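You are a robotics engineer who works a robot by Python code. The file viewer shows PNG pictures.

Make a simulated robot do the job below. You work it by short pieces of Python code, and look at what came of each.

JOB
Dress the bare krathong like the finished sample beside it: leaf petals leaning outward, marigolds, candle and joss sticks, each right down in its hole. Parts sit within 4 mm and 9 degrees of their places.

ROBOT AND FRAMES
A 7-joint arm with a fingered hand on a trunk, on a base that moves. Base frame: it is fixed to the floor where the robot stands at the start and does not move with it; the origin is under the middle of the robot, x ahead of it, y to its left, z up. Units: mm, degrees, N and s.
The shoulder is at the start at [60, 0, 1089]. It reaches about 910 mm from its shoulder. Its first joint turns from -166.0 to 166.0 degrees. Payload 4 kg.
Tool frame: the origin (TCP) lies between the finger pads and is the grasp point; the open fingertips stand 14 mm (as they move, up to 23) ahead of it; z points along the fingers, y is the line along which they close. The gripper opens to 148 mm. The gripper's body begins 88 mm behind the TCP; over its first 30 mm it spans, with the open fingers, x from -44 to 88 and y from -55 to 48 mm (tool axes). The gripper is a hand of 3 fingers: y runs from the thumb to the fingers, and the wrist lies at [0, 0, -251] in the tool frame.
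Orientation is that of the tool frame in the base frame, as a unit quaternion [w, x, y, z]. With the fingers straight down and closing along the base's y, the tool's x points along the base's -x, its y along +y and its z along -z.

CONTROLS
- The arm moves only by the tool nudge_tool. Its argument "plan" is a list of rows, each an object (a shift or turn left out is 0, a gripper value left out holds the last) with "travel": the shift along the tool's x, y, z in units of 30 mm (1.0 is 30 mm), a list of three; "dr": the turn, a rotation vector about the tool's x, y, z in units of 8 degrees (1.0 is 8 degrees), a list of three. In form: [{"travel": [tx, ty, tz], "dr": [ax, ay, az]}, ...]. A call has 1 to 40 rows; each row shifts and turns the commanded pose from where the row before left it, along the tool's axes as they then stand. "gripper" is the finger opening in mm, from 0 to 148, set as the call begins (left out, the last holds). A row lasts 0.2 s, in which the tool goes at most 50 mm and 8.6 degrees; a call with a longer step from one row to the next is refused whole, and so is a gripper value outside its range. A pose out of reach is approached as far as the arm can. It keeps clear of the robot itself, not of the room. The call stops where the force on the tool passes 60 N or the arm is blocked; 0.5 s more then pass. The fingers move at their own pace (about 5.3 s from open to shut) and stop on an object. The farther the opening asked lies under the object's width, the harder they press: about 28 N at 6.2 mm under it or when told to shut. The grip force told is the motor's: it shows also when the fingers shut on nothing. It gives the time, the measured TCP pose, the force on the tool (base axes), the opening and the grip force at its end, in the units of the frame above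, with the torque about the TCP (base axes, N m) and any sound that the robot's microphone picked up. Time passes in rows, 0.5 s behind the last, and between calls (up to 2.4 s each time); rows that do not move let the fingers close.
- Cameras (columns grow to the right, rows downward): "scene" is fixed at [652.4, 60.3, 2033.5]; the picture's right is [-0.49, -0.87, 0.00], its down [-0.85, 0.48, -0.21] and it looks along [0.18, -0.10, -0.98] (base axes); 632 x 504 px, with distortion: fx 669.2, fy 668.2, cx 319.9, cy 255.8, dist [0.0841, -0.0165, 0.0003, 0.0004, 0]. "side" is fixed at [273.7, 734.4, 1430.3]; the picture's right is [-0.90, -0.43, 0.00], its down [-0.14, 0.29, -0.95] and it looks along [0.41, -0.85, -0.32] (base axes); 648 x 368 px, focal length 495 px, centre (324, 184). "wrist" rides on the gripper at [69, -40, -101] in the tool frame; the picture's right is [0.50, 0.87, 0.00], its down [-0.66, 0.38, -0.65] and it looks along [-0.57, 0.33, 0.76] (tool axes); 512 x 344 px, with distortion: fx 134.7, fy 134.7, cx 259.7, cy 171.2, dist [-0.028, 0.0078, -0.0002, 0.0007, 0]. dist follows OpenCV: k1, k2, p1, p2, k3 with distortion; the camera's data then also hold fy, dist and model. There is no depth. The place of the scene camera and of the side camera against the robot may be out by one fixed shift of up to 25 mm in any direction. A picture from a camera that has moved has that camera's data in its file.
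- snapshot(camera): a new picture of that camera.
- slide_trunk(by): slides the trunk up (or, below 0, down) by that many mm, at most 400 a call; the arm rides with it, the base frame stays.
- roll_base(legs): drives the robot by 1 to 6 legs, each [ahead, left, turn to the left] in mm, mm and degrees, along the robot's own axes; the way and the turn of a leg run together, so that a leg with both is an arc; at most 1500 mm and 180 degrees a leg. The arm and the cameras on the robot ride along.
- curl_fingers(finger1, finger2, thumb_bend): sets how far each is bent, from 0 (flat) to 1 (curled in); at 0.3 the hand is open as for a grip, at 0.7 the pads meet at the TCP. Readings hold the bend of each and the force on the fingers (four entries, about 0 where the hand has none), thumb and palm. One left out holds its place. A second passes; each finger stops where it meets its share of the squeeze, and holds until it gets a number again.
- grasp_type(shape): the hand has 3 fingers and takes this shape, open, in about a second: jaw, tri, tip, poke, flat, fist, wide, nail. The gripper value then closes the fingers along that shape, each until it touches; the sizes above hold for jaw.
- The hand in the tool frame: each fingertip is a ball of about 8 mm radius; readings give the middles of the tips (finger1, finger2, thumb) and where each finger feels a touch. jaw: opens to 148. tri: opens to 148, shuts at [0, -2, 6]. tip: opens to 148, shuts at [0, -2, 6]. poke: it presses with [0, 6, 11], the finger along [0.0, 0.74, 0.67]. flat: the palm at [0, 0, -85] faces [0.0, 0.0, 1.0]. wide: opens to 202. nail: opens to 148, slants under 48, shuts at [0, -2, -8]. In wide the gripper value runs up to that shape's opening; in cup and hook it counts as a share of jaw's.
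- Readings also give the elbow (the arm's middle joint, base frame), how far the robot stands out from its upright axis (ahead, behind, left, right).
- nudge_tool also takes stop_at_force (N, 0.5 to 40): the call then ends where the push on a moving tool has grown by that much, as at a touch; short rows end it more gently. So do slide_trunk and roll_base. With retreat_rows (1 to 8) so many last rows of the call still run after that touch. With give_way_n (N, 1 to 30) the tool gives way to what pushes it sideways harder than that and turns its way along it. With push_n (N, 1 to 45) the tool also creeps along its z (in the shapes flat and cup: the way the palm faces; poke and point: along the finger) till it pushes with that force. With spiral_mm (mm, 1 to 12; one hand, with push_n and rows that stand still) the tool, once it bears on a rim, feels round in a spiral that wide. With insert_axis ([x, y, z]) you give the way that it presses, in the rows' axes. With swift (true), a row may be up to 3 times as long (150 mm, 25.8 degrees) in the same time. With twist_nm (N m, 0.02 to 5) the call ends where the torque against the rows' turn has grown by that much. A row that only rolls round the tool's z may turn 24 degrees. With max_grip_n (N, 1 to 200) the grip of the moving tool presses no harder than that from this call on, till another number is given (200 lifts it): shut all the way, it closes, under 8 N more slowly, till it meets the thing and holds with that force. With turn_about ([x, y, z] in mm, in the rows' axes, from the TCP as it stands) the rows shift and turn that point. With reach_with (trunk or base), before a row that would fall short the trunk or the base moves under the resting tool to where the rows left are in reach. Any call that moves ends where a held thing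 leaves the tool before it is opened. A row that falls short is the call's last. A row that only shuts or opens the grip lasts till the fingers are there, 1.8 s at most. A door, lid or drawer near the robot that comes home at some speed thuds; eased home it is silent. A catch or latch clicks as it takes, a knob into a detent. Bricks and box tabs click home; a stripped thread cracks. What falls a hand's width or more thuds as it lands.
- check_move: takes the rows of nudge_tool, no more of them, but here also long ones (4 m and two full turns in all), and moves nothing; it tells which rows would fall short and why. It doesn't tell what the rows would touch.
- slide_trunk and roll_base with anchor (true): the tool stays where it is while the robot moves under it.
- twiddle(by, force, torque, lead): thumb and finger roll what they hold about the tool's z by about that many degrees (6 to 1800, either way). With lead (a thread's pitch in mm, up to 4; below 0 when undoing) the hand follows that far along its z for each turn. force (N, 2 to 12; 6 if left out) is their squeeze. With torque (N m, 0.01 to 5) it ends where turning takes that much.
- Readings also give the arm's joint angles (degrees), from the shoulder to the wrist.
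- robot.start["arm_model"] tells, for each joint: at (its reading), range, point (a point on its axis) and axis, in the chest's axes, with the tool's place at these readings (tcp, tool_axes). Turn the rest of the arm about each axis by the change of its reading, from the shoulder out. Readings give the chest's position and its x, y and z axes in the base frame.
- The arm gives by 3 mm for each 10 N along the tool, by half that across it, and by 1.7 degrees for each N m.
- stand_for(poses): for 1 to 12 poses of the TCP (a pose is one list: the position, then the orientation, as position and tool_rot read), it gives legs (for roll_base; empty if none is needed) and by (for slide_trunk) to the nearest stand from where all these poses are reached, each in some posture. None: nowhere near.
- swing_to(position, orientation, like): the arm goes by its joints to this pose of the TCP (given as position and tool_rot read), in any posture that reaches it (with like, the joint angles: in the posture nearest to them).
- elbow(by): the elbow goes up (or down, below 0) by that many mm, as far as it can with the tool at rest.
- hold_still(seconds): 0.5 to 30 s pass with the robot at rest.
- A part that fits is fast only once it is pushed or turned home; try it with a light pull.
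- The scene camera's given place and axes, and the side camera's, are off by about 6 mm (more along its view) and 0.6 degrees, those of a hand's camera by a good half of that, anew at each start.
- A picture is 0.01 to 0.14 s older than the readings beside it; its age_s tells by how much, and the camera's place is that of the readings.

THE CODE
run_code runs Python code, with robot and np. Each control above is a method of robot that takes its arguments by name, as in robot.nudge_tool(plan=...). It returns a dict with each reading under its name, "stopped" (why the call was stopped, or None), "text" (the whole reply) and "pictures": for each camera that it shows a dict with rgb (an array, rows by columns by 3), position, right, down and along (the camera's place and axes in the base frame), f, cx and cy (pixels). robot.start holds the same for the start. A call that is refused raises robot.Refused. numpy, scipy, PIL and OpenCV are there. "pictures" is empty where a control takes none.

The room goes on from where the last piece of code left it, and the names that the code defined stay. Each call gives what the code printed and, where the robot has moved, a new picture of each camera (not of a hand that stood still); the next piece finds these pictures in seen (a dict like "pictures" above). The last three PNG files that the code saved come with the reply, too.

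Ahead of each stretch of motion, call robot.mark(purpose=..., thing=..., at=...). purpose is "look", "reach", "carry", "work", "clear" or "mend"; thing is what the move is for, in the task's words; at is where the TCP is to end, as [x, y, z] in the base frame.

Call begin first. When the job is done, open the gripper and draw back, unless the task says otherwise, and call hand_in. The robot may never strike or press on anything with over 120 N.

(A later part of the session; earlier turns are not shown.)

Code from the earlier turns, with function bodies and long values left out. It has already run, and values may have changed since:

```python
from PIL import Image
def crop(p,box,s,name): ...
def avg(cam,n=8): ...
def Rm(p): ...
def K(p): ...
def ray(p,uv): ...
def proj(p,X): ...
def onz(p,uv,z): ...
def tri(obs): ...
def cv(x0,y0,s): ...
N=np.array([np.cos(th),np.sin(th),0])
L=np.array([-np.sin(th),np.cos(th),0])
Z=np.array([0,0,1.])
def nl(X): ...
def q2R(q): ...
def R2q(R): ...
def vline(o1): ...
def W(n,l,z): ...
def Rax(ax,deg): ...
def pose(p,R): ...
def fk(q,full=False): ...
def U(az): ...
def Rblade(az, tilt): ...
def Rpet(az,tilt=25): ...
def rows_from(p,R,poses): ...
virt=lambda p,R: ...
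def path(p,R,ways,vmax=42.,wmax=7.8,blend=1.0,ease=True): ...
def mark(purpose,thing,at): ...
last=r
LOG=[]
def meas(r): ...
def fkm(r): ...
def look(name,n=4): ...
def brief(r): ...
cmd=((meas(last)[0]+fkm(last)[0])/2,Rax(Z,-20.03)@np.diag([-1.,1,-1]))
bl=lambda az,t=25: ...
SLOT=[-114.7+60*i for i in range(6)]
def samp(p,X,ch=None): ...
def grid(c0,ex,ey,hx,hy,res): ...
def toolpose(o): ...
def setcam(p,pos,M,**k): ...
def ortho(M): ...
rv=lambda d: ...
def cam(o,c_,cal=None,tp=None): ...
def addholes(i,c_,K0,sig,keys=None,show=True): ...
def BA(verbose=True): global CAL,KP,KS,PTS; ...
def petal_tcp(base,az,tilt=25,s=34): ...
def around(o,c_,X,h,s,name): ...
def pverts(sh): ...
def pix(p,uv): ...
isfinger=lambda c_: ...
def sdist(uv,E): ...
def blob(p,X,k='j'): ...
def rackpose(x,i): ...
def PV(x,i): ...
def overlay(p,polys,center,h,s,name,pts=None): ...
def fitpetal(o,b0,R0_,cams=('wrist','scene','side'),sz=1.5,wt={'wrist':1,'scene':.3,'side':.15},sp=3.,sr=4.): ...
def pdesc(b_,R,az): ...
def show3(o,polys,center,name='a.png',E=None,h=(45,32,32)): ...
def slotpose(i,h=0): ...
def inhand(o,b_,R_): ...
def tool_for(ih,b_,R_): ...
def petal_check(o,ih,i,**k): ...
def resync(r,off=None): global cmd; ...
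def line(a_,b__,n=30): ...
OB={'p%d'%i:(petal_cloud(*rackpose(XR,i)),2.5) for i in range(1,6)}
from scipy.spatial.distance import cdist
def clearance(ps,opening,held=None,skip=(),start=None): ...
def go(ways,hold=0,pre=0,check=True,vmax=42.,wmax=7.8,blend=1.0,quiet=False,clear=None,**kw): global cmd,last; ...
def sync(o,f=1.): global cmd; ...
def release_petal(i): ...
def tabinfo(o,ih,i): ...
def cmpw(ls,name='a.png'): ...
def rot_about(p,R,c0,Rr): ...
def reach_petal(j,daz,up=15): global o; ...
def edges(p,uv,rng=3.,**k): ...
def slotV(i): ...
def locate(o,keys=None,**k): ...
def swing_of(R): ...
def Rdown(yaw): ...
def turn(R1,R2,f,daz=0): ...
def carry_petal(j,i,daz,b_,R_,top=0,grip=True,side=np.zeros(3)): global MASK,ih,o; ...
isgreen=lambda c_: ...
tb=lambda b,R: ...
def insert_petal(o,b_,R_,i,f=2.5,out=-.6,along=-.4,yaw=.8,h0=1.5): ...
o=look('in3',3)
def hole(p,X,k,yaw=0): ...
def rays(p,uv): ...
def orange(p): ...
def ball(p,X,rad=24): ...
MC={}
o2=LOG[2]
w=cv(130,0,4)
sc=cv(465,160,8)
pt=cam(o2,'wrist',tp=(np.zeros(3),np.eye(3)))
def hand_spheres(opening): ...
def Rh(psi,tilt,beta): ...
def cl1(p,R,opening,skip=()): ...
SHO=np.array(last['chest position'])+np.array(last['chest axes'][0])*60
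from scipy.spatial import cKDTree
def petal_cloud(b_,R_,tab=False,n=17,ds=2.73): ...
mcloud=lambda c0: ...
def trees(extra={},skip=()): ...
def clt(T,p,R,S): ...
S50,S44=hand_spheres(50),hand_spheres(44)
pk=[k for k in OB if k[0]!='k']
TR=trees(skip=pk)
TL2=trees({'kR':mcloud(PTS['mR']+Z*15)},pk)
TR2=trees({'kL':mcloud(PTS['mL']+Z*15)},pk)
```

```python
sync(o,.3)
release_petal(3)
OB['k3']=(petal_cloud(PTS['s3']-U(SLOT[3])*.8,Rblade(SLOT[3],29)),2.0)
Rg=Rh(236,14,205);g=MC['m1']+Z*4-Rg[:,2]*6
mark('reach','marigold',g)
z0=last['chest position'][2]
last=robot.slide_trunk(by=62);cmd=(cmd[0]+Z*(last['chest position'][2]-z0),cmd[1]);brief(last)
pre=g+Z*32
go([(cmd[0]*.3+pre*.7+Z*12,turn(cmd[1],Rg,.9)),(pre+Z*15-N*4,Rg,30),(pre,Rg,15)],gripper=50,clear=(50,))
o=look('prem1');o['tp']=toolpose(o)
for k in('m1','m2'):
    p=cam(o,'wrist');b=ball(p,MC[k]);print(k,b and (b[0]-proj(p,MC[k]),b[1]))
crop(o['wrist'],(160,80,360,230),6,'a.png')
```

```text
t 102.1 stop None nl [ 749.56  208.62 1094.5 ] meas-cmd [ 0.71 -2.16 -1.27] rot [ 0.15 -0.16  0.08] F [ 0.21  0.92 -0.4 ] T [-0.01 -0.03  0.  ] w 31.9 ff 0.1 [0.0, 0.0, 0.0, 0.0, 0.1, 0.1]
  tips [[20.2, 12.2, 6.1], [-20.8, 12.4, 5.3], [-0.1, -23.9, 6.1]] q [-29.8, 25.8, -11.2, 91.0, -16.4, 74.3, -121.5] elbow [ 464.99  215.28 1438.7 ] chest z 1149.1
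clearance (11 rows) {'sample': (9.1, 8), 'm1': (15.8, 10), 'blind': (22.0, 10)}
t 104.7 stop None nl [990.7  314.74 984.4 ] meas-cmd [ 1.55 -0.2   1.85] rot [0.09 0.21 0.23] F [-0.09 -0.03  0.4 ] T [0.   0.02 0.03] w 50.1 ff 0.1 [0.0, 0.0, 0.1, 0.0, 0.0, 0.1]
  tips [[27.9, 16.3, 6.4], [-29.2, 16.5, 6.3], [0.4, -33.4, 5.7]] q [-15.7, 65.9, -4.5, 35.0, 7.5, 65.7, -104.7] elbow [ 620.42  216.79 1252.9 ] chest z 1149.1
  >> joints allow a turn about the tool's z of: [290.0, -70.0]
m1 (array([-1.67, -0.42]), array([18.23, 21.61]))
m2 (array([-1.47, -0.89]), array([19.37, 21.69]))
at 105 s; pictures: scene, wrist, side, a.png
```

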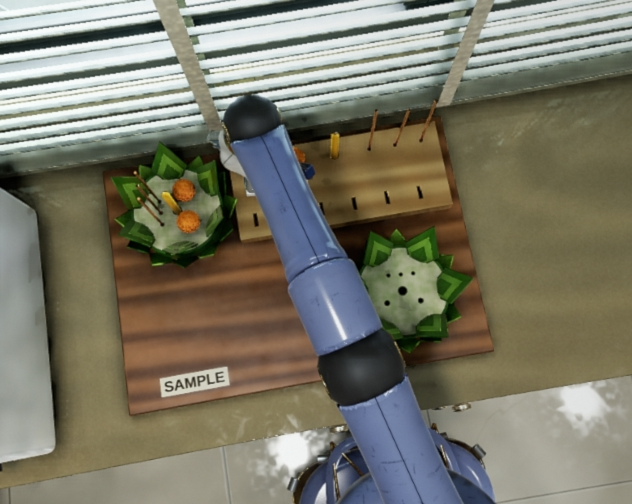

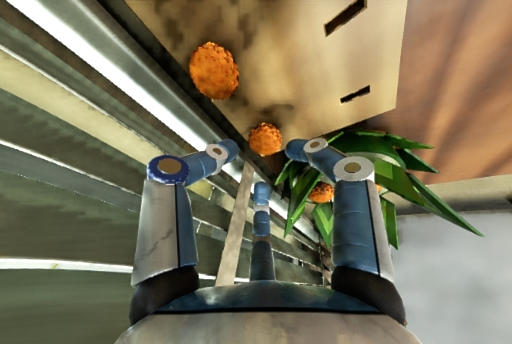

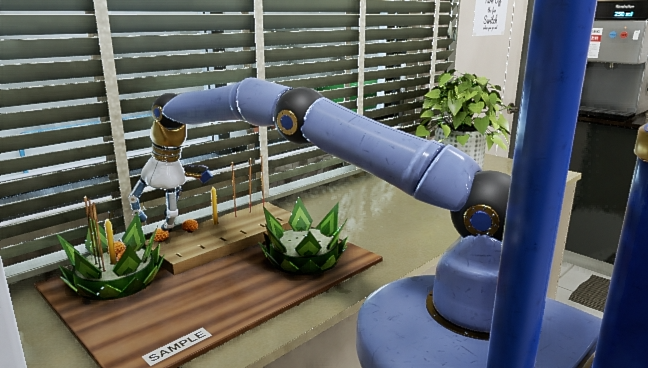

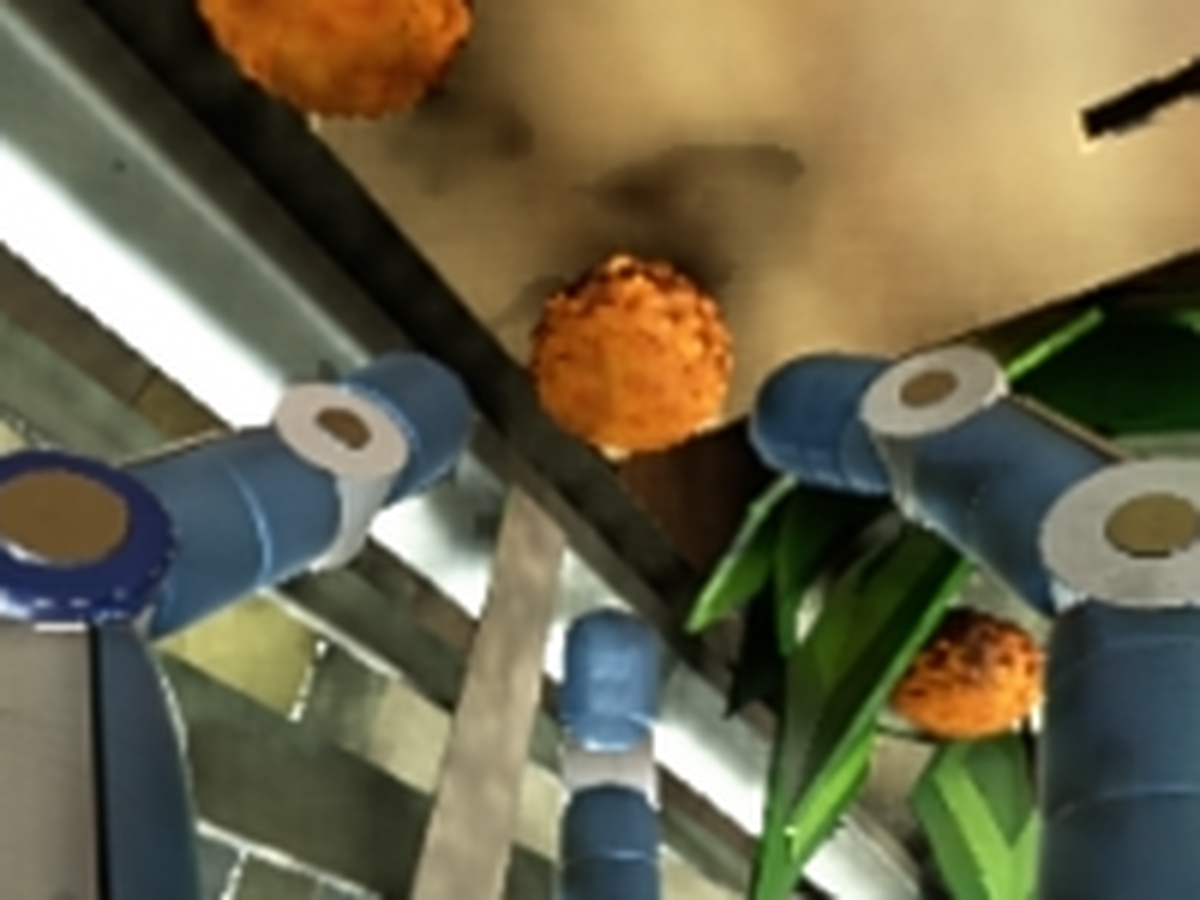

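```python
p=cam(o,'wrist');c1=onz(p,ball(p,MC['m1'])[0],940.7);off=o['tp'][0]-cmd[0];print(nl(c1),nl(off))
go([(c1+Z*4-Rg[:,2]*6-off*.7,Rg)],vmax=12)
o=look('atm1');o['tp']=toolpose(o);p=cam(o,'wrist');c1=onz(p,ball(p,MC['m1'])[0],940.7);print(nl(c1),nl(c1+Z*4-o['tp'][0]-Rg[:,2]*6))
oa=o
if np.linalg.norm(c1+Z*4-o['tp'][0]-Rg[:,2]*6)<2.5:
    go([],hold=1,gripper=0,max_grip_n=12)
    o=look('gripm1');o['tp']=toolpose(o)
def cmpw(ls,name='a.png',box=(220,115,305,200),s=9):
    Image.fromarray(np.hstack([np.array(Image.fromarray(l['wrist']['rgb']).crop(box).resize(((box[2]-box[0])*s,(box[3]-box[1])*s),Image.BICUBIC)) for l in ls])).save(name)
cmpw([oa,o])
```

```text
[991.81 314.17 940.7 ] [1.31 0.01 2.25]
t 105.9 stop None nl [989.21 313.58 949.6 ] meas-cmd [-0.37  0.03  0.66] rot [0.09 0.21 0.23] F [-0.31 -0.32  0.  ] T [-0.02 -0.02  0.  ] w 50.1 ff 0.0 [0.0, 0.1, 0.0, 0.0, 0.0, 0.0]
  tips [[27.9, 16.3, 6.4], [-29.2, 16.5, 6.3], [0.4, -33.4, 5.7]] q [-15.6, 67.1, -4.0, 38.8, 7.4, 60.7, -105.2] elbow [ 621.92  217.63 1248.7 ] chest z 1149.1
  >> joints allow a turn about the tool's z of: [290.0, -70.0]
[991.17 317.72 940.7 ] [1.21 3.15 0.29]
at 106 s; pictures: scene, wrist, side, a.png
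```

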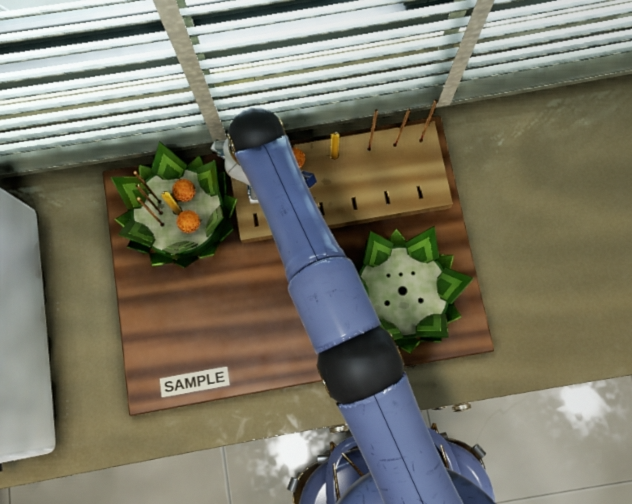

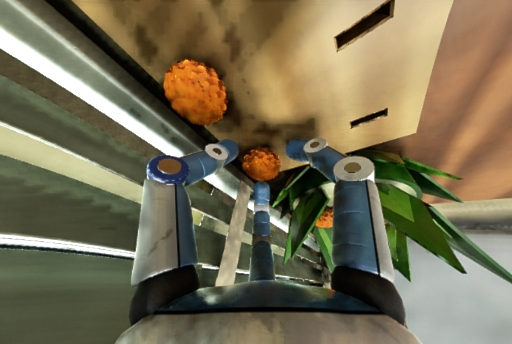

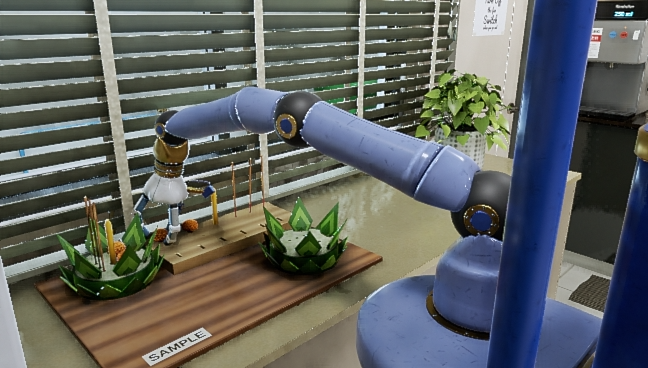

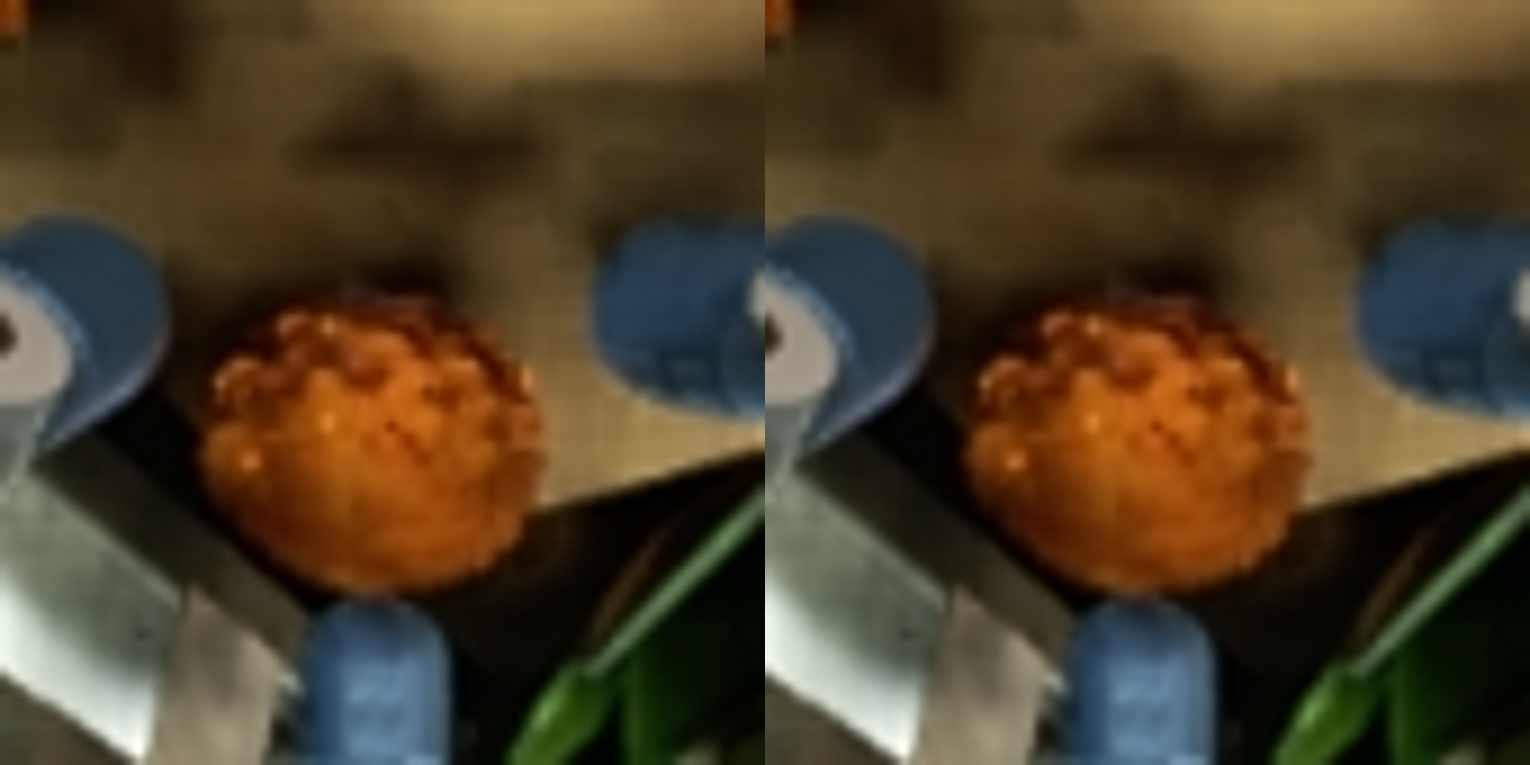

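```python
c1=onz(p,(261.4,164.0),940.7);e=c1+Z*4-o['tp'][0]-Rg[:,2]*6;print(nl(c1),nl(e))
if np.linalg.norm(e)<2.5:
    go([],hold=1,gripper=0,max_grip_n=12)
    o=look('gripm1');o['tp']=toolpose(o)
cmpw([oa,o])
```

```text
[992.16 316.61 940.7 ] [2.2  2.04 0.29]
at 106 s; pictures: a.png
```

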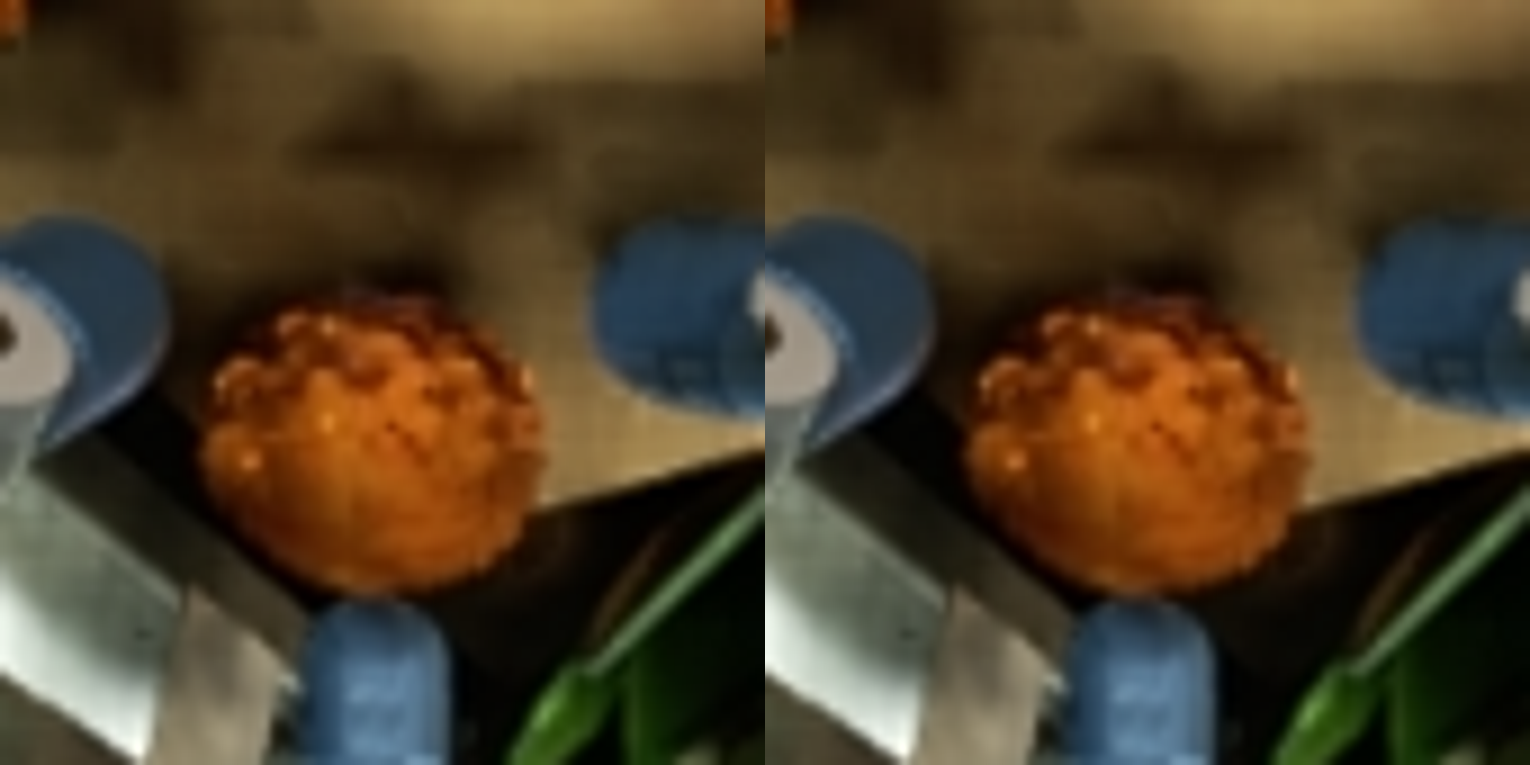

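```python
go([(cmd[0]+W(.8,.7,0),Rg)],blend=.2,hold=3,gripper=0,max_grip_n=12)
o=look('gripm1');o['tp']=toolpose(o);print(nl(o['tp'][0]))
cmpw([oa,o])
```

```text
t 107.2 stop None nl [990.18 313.82 949.6 ] meas-cmd [-0.2  -0.44  0.66] rot [0.09 0.1  0.23] F [1.39 0.28 0.2 ] T [-0.01 -0.    0.  ] w 29.9 ff 11.8 [8.8, 9.0, 0.1, 0.0, 8.4, 0.0]
  tips [[19.9, 11.2, 6.5], [-19.2, 10.6, 6.2], [-0.3, -21.8, 6.2]] q [-15.6, 67.5, -4.0, 38.1, 7.4, 61.0, -105.1] elbow [ 624.99  217.65 1242.  ] chest z 1149.1
  >> mean force: [-0.06, -0.3, -0.03]
  >> touch: [[16.1, 7.8, 5.4], [-13.0, 7.9, 6.3], [0.3, -17.4, 5.9]]
  >> joints allow a turn about the tool's z of: [290.0, -70.0]
[990.01 314.85 949.5 ]
at 107 s; pictures: scene, wrist, side, a.png
```

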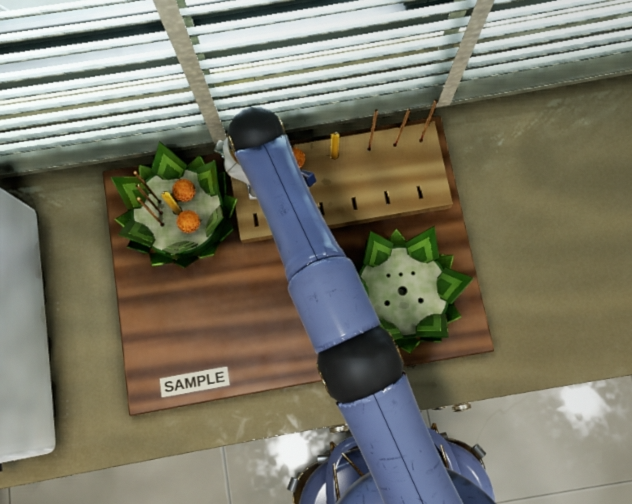

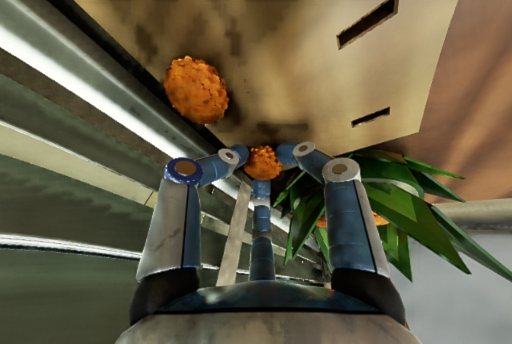

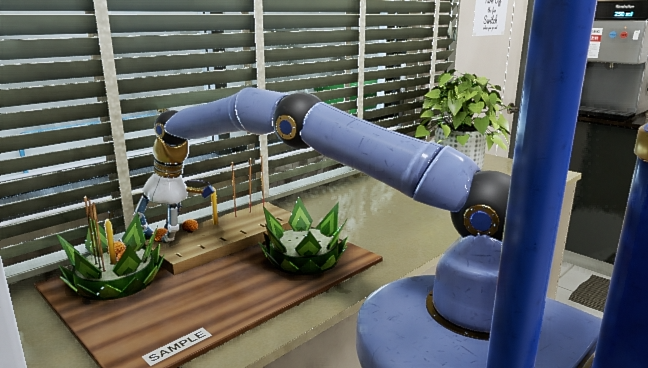

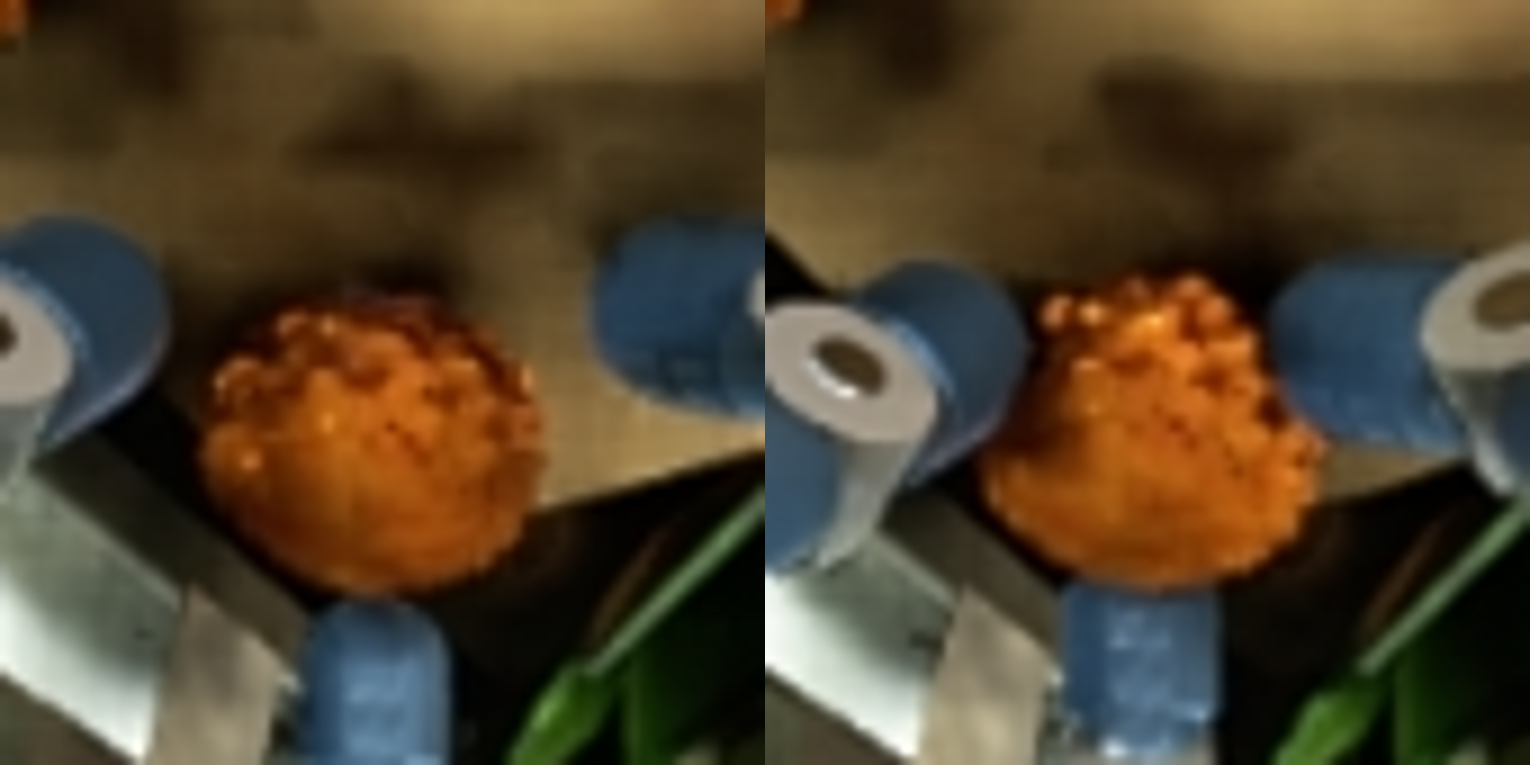

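```python
og=o
mark('carry','marigold',PTS['mR']+Z*24)
go([(cmd[0]+Z*26,Rg,8),(cmd[0]+Z*52-N*12-L*8,Rg,25)])
o=look('liftm1',6);o['tp']=toolpose(o);print(nl(o['tp'][0]))
si=around(o,'side',cmd[0]-Z*25,25,20,'b.png')
cmpw([og,o],box=(210,100,305,200),s=8)
```

```text
t 108.9 stop None nl [ 978.93  305.72 1000.6 ] meas-cmd [ 0.55 -0.53 -0.34] rot [0.09 0.1  0.23] F [-0.79  0.14 -0.8 ] T [-0.01  0.02  0.  ] w 29.9 ff 12.3 [10.2, 10.3, 0.0, 0.0, 9.7, 0.0]
  tips [[19.9, 11.2, 6.5], [-19.2, 10.6, 6.2], [-0.3, -21.8, 6.2]] q [-15.2, 59.9, -3.7, 44.0, 7.0, 62.7, -105.5] elbow [ 607.38  211.35 1287.8 ] chest z 1149.1
  >> touch: [[15.5, 8.2, 5.0], [-14.0, 10.1, 5.6], [-0.2, -17.2, 6.9]]
  >> joints allow a turn about the tool's z of: [290.0, -70.0]
[ 978.21  306.3  1001.04]
b.png side (140, 196, 20)
at 109 s; pictures: scene, wrist, side, b.png, a.png
```

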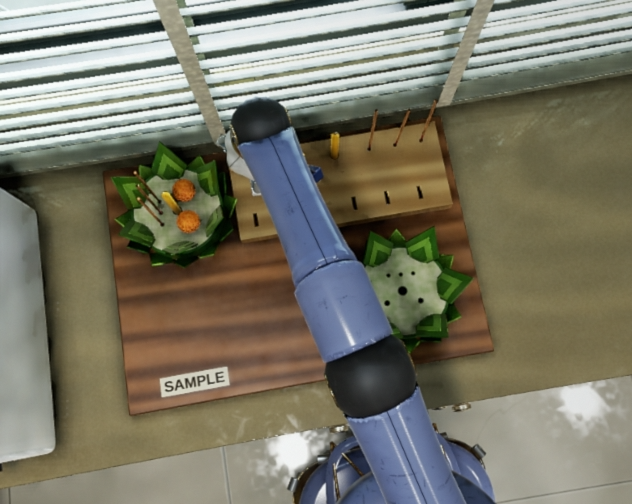

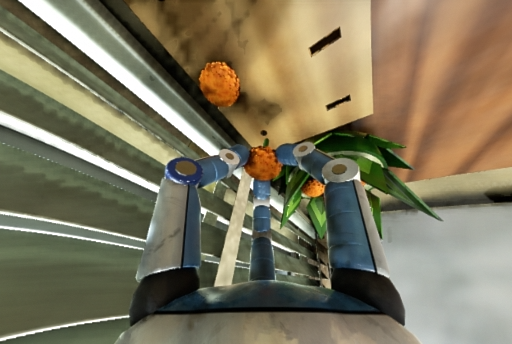

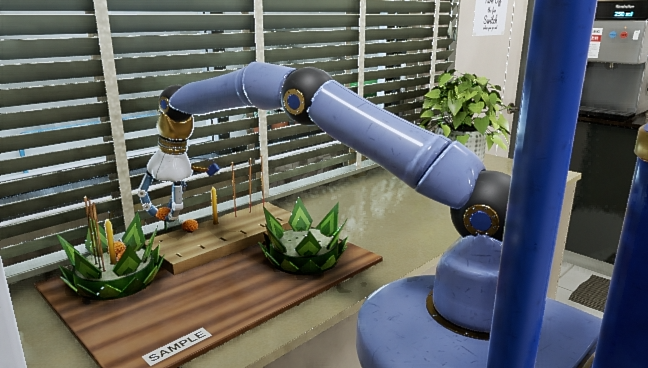

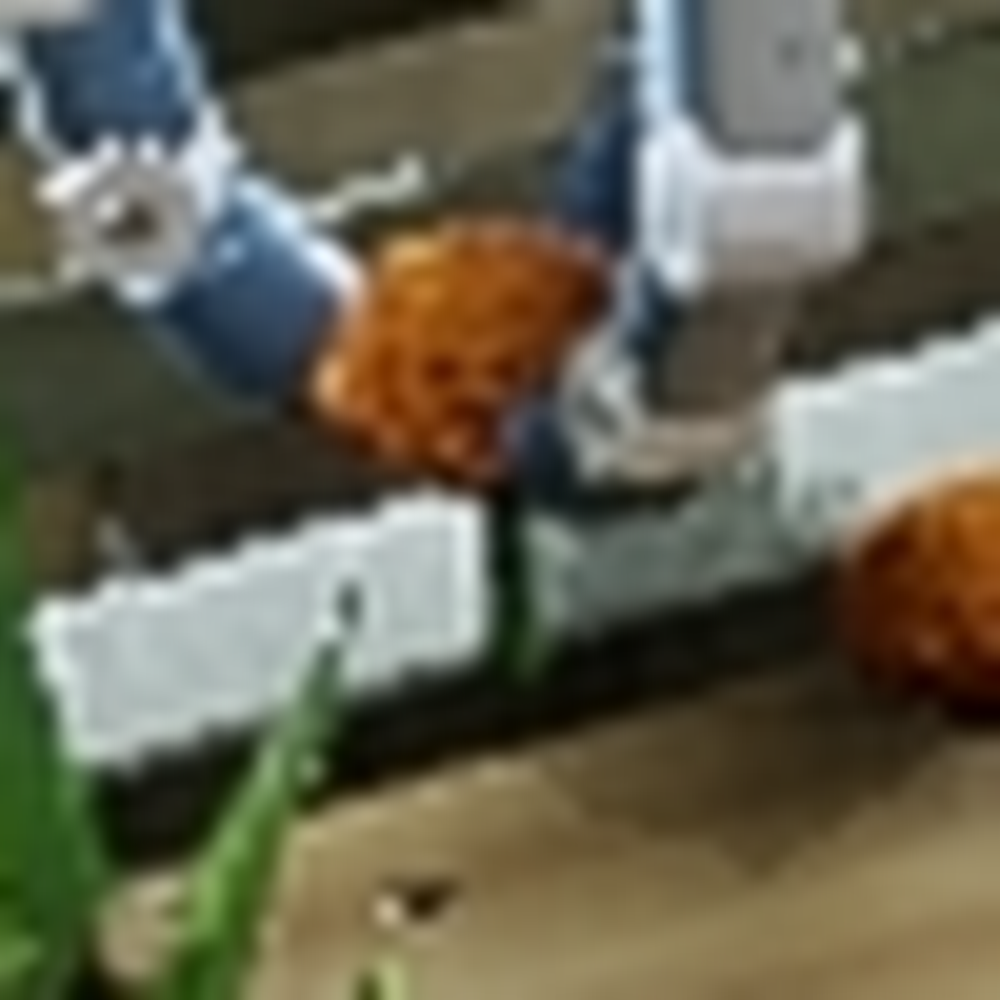

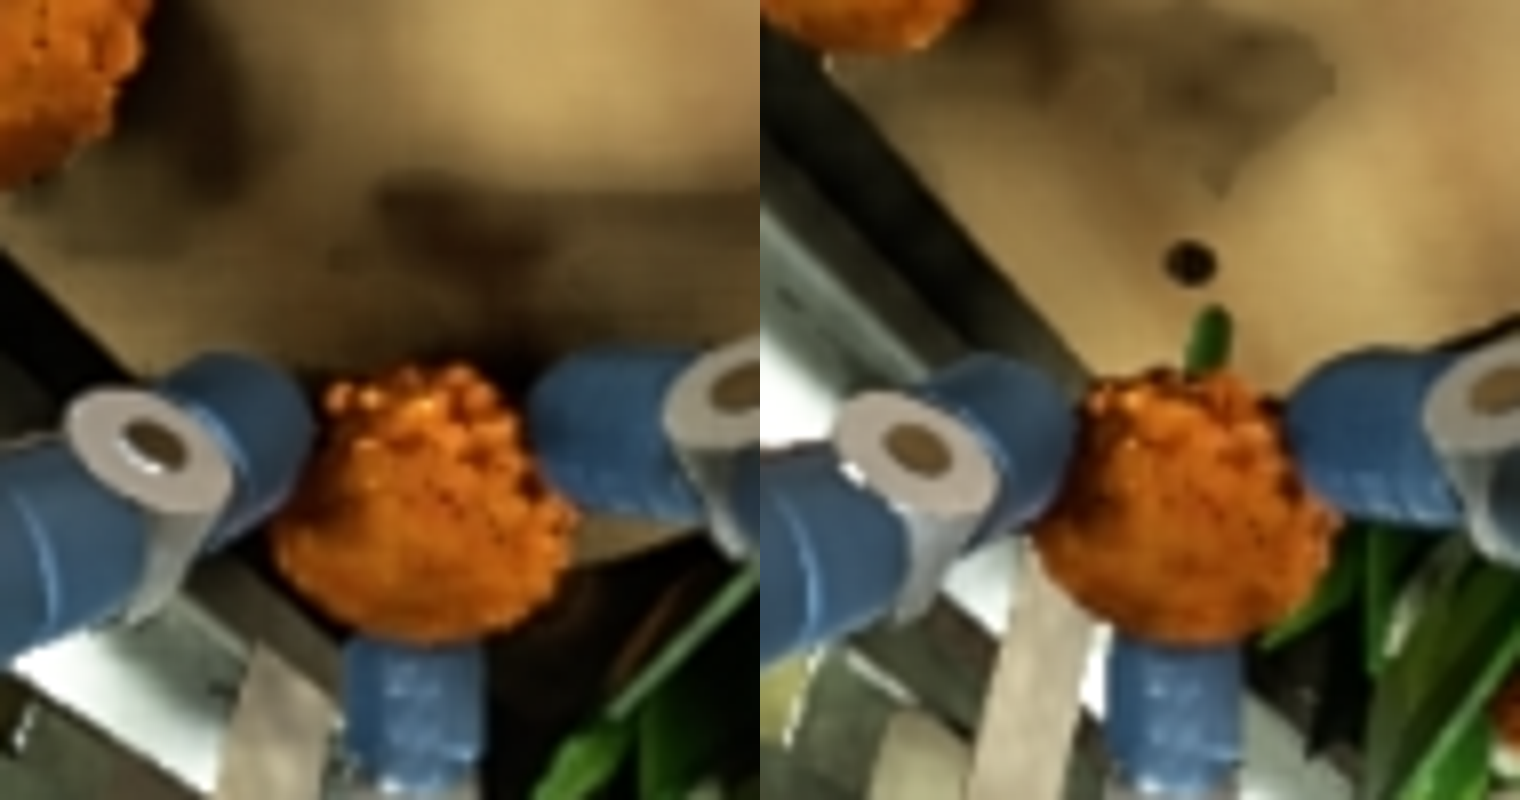

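```python
pw,ps_=cam(o,'wrist'),cam(o,'side')
tipm,e=tri([(pw,(266.5,140.4)),(ps_,si(523,655))]);print('tip',nl(tipm),e)
hc,e=tri([(pw,(210+(1185-760)/8,100+505/8)),(ps_,si(480,355))]);print('head',nl(hc),e)
rh,e=tri([(pw,(263.9,132.9)),(ps_,si(420,902))]);print('rack hole',nl(rh),e,nl(onz(pw,(263.9,132.9),926)))
intool=lambda o,X:o['tp'][1].T@(X-o['tp'][0]);inworld=lambda o,x:o['tp'][0]+o['tp'][1]@x
print('tip at grip',nl(inworld(og,intool(o,tipm))),nl(inworld(og,intool(o,hc))))
tl,hl=intool(o,tipm),intool(o,hc)
Rq=Rax(Z,-180)@Rg;hov=PTS['mR']+Z*(3+5)-Rq@tl;print(nl(hov))
held=np.array([[*hl,19],[*tl,3],[*(tl+hl)/2,3]])
ways=[(W(930,275,1045),turn(Rg,Rq,.2,-180)),(W(820,190,1085),turn(Rg,Rq,.55,-180)),(W(735,110,1065),turn(Rg,Rq,.9,-180)),(hov+Z*35+W(4,5,0),Rq),(hov+Z*10,Rq,25),(hov,Rq,10)]
ps=path(*cmd,ways);clearance(ps,30,held,('m1',));print(robot.check_move(plan=rows_from(*cmd,ps))['text'])
print(cl1(hov-Z*26,Rq,40,('disc',)))
```

```text
tip [978.42 307.63 958.02] [0.7, 0.7]
head [978.75 307.57 993.39] [0.6, 0.6]
rack hole [991.8  316.5  925.64] [0.4, 0.4] [991.94 316.63 926.  ]
tip at grip [990.23 316.18 906.48] [990.56 316.13 941.85]
[716.98  84.15 990.1 ]
clearance (27 rows) {'sample': (18.7, 0), 'disc': (5.2, 26), 'k5': (23.0, 26), 'k0': (25.8, 26)}
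every row is in reach
fingertips at the last pose, as now bent (base frame): [[723.0, -168.0, 980.0], [685.0, -173.0, 989.0], [699.0, -138.0, 985.0]]
[('k5', 6.9), ('k0', 8.8), ('k1', 20.6)]
at 109 s; pictures: scene, wrist, side
```

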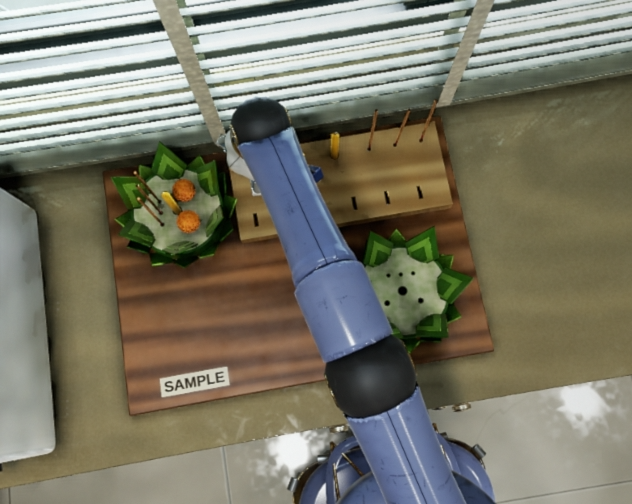

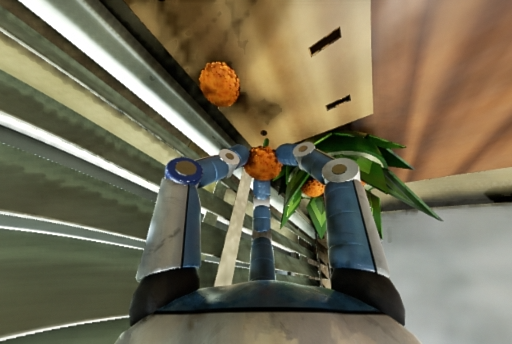

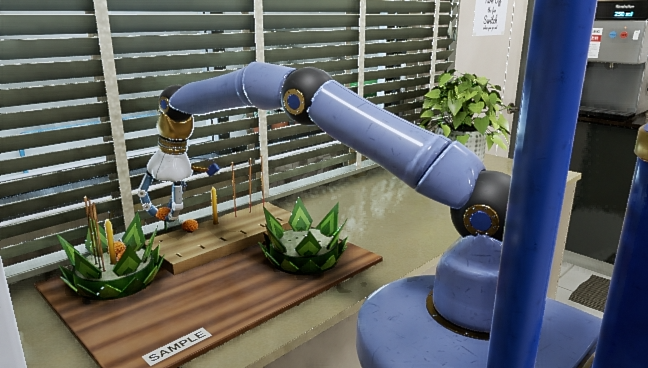

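```python
del OB['m1']
go(ways)
FREE=['candle','jL','jM','jR','mL']
o=look('hovm1');locate(o)
print('tip-hole',nl(inworld(o,tl)-PTS['mR']))
def circ(c0,r_,n=24): return np.array([c0+U(a_)*r_ for a_ in np.linspace(0,360,n,endpoint=False)])
def sph(c0,r_):
    v=np.array([[np.cos(a_)*np.cos(b),np.sin(a_)*np.cos(b),np.sin(b)] for a_ in np.linspace(0,6.28,24) for b in np.linspace(-1.57,1.57,13)]);return c0+v*r_
show3(o,[(sph(inworld(o,tl),3),(255,0,0)),(circ(PTS['mR'],4.5),(0,255,255))],PTS['mR']+Z*8,h=(20,26,20))
```

```text
t 114.7 stop None nl [716.97  83.81 989.1 ] meas-cmd [-0.01 -0.34 -1.  ] rot [0.11 0.27 0.2 ] F [-0.16 -0.16 -0.3 ] T [0.01 0.   0.03] w 30.2 ff 11.7 [11.2, 10.7, 0.0, 0.0, 9.6, 0.0]
  tips [[20.2, 10.8, 4.6], [-19.2, 10.6, 6.2], [-0.3, -21.8, 6.2]] q [-33.1, 39.9, -48.9, 101.8, 22.9, 63.9, 39.0] elbow [ 519.4   237.19 1391.7 ] chest z 1149.1
  >> touch: [[15.5, 8.1, 5.0], [-13.9, 10.1, 5.9], [-0.2, -17.3, 6.9]]
  >> joints allow a turn about the tool's z of: [160.0, -280.0]
locate ['candle', 'jR', 'mL'] rms 0.33 [ 0.67  0.47 -0.22] [-0.   -0.   -0.01] tp-cmd [ 0.6  -0.31 -0.75]
tip-hole [ 0.41 -0.29  7.25]
at 115 s; pictures: scene, wrist, side, a.png
```

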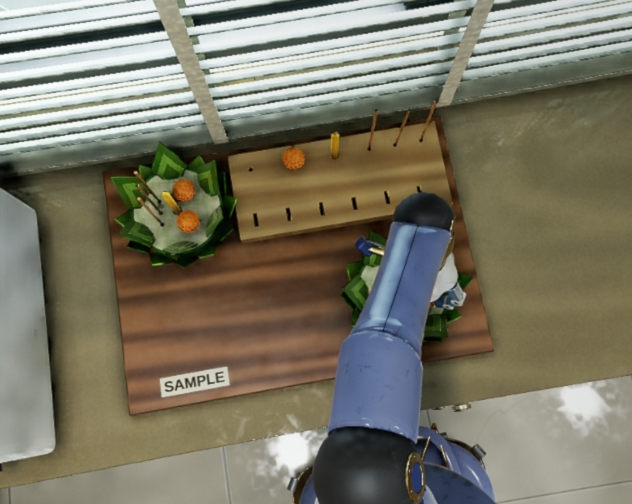

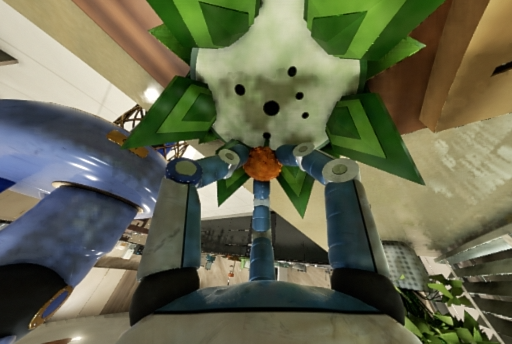

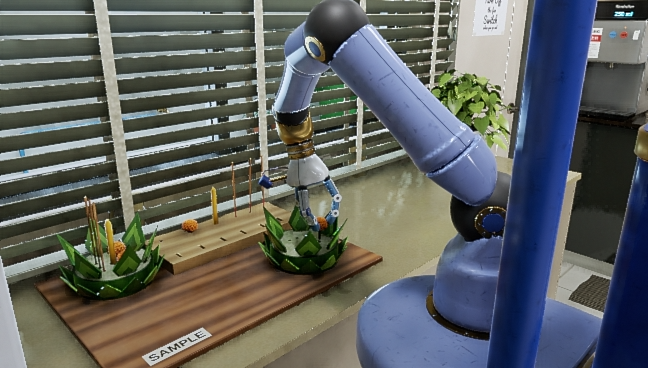

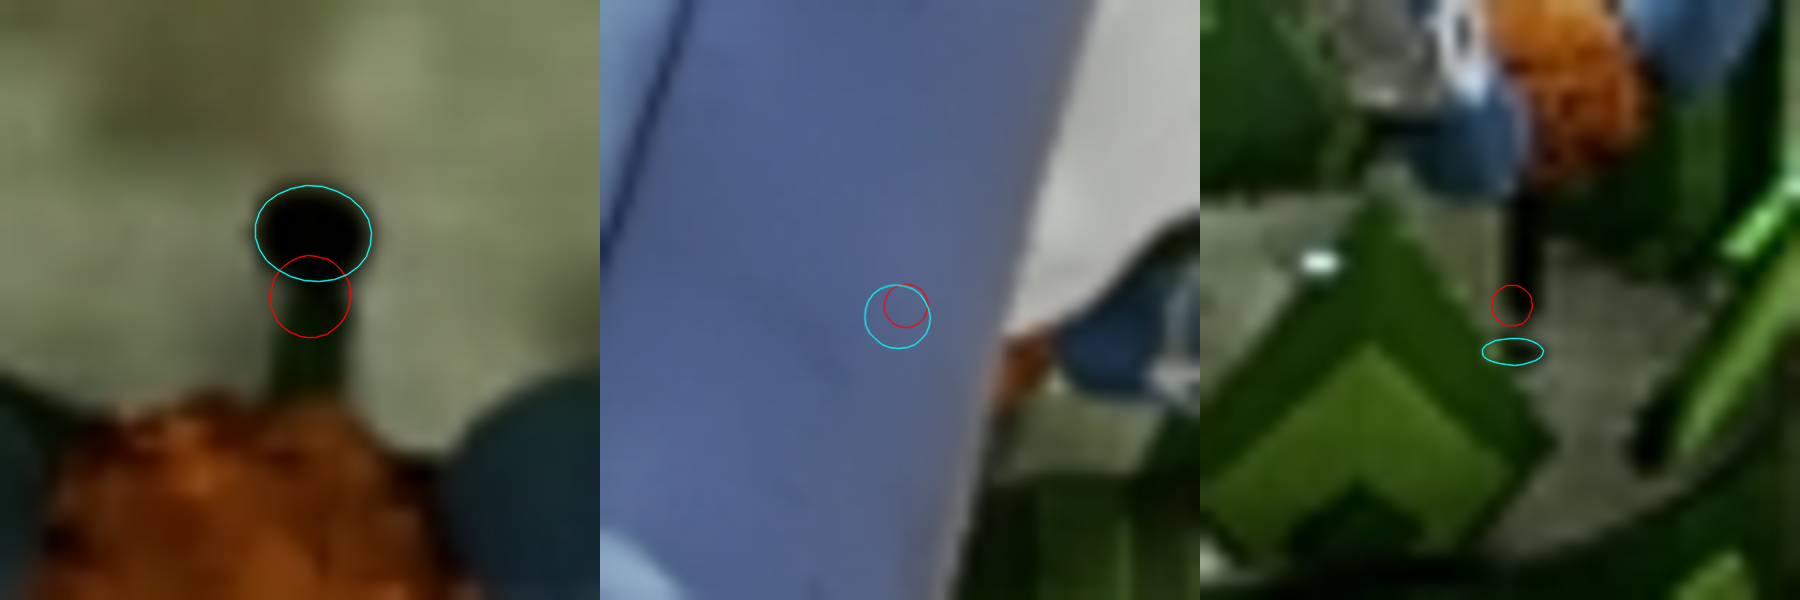

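```python
def plunge(dxy,h,depth,f=2.5,R=None,v1=1.5,v2=4.5,over=2.5):
    """h: tip height over the surface; depth: how deep it sits"""
    R=cmd[1] if R is None else R;p=cmd[0]+dxy;z0=o['tp'][0][2]
    r=go([(p-Z*max(h-2,.3),R,2.5),(p-Z*(h+4),R,v1),(p-Z*(h+depth-2.5),R,v2),(p-Z*(h+depth+over),R,v1)],stop_at_force=f,blend=.5,wmax=2.5)
    z=(meas(r)[0][2]+fkm(r)[0][2])/2;print('tip depth %.1f of %.1f'%(z0-z-h,depth))
    if r['stopped']:resync(r)
    return z0-z-h
plunge(W(-.1,.5,0),4.3,22.5)
o=look('inm1',2);locate(o);print('head',nl(inworld(o,hl)-PTS['mR']))
show3(o,[],PTS['mR']+Z*15,h=(35,26,25))
```

```text
t 117.6 stop stopped in row 12: the force on the tool changed by as much as was asked; the commanded pose now lies on the row's line, as far along as the tool got nl [716.67  84.97 963.8 ] meas-cmd [-0.22  0.32  3.  ] rot [0.12 0.14 0.2 ] F [ 0.38  0.13 -0.9 ] T [0.02 0.01 0.01] w 30.3 ff 12.3 [10.9, 10.2, 0.1, 0.1, 9.5, 0.0]
  tips [[20.2, 11.8, 5.3], [-18.7, 12.6, 6.5], [-0.3, -20.8, 5.1]] q [-32.1, 42.0, -47.1, 103.0, 24.6, 60.7, 38.4] elbow [ 529.76  239.99 1381.3 ] chest z 1149.1
  >> touch: [[16.3, 8.2, 4.8], [-13.9, 10.5, 6.5], [0.1, -15.9, 6.8]]
  >> joints allow a turn about the tool's z of: [160.0, -280.0]
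  >> stopped in row 12: the force on the tool changed by as much as was asked; the commanded pose now lies on the row's line, as far along as the tool got
tip depth 20.8 of 22.5
locate: too few
head [-0.95  0.74 17.62]
at 118 s; pictures: scene, wrist, side, a.png
```

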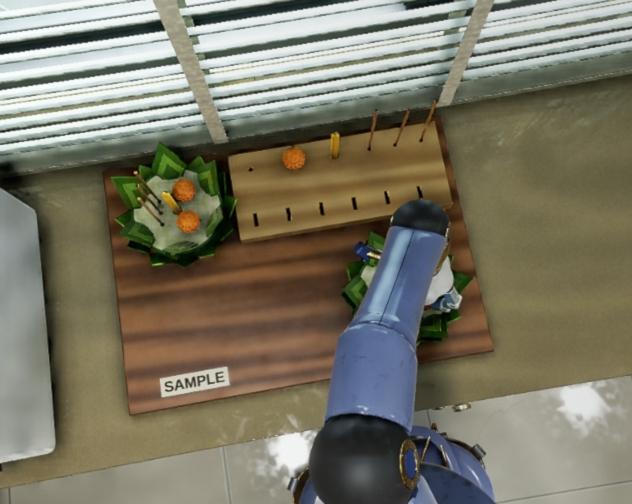

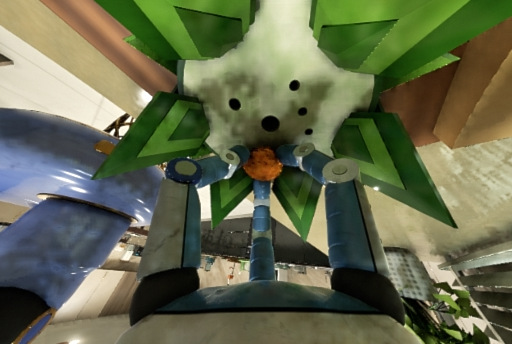

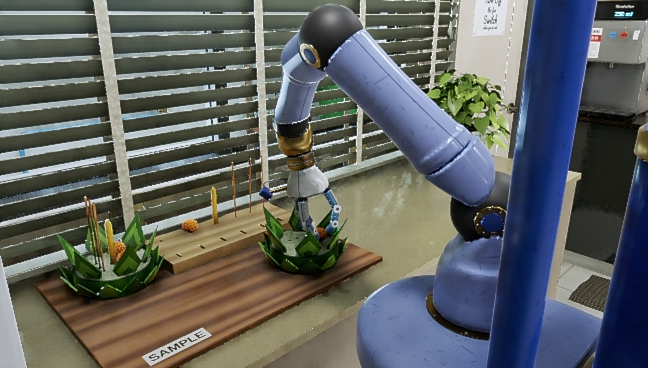

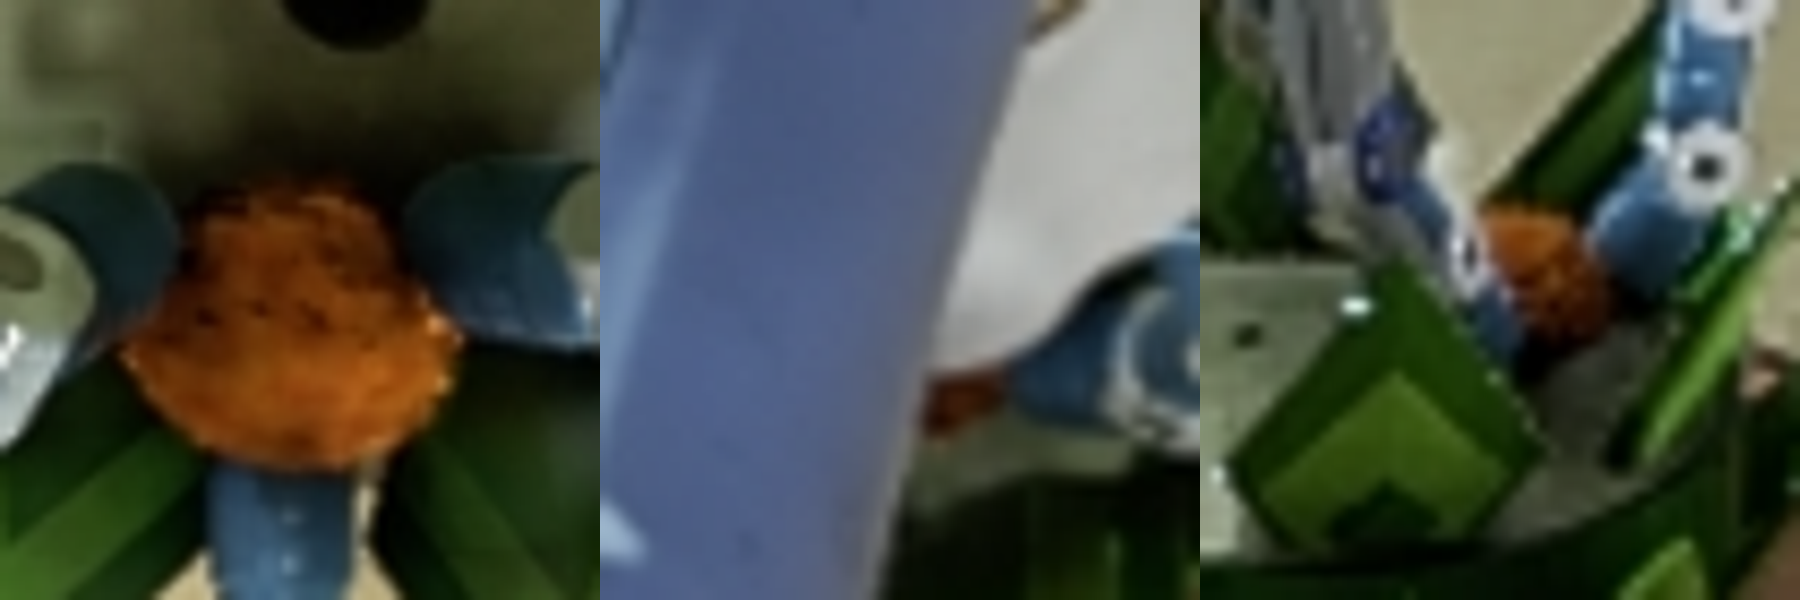

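```python
OB['kR']=mcloud(PTS['mR']+Z*16)
e=cmd[0]+Z*45+W(5,4,0)
mark('clear','marigold',e)
go([(cmd[0]+Z*20+W(1,.5,0),cmd[1],15),(e,cmd[1],30)],pre=1,gripper=43,quiet=True)
Rg=Rh(241,14,209);c2_=MC['m2']+W(1.4,-.2,1);g=c2_+Z*2.5-Rg[:,2]*6-W(.5,.3,0);pre=g+Z*32
mark('reach','marigold',g)
R1=cmd[1]
ways=[(W(740,110,1055),turn(R1,Rg,.1,185)),(W(830,175,1065),turn(R1,Rg,.5,185)),(W(930,235,1030),turn(R1,Rg,.9,185)),(pre+Z*20-N*8,Rg,30),(pre,Rg,20),(g,Rg,12)]
go(ways,gripper=47,clear=(47,))
o=look('atm2');o['tp']=toolpose(o);oa=o;print(nl(o['tp'][0]))
cmpw([[l for l in LOG if l['name']=='atm1'][0],o])
```

```text
clearance (29 rows) {'candle': (3.4, 24), 'm2': (1.0, 28), 'blind': (22.4, 27), 'rack': (3.1, 28)}
t 126.0 stop None nl [989.02 241.85 948.2 ] meas-cmd [ 0.47  1.69 -1.76] rot [ 0.09  0.2  -0.03] F [-0.3  -0.95  0.2 ] T [-0.01  0.02 -0.04] w 46.3 ff 0.0 [0.0, 0.0, 0.0, 0.0, 0.0, 0.1]
  tips [[27.6, 16.3, 6.5], [-27.0, 16.1, 6.3], [-0.4, -31.4, 5.8]] q [-7.8, 63.1, -0.6, 47.2, 6.9, 57.1, -117.2] elbow [ 623.17  173.76 1271.2 ] chest z 1149.2
  >> joints allow a turn about the tool's z of: [310.0, -60.0]
[988.12 242.02 947.89]
at 126 s; pictures: scene, wrist, side, a.png
```

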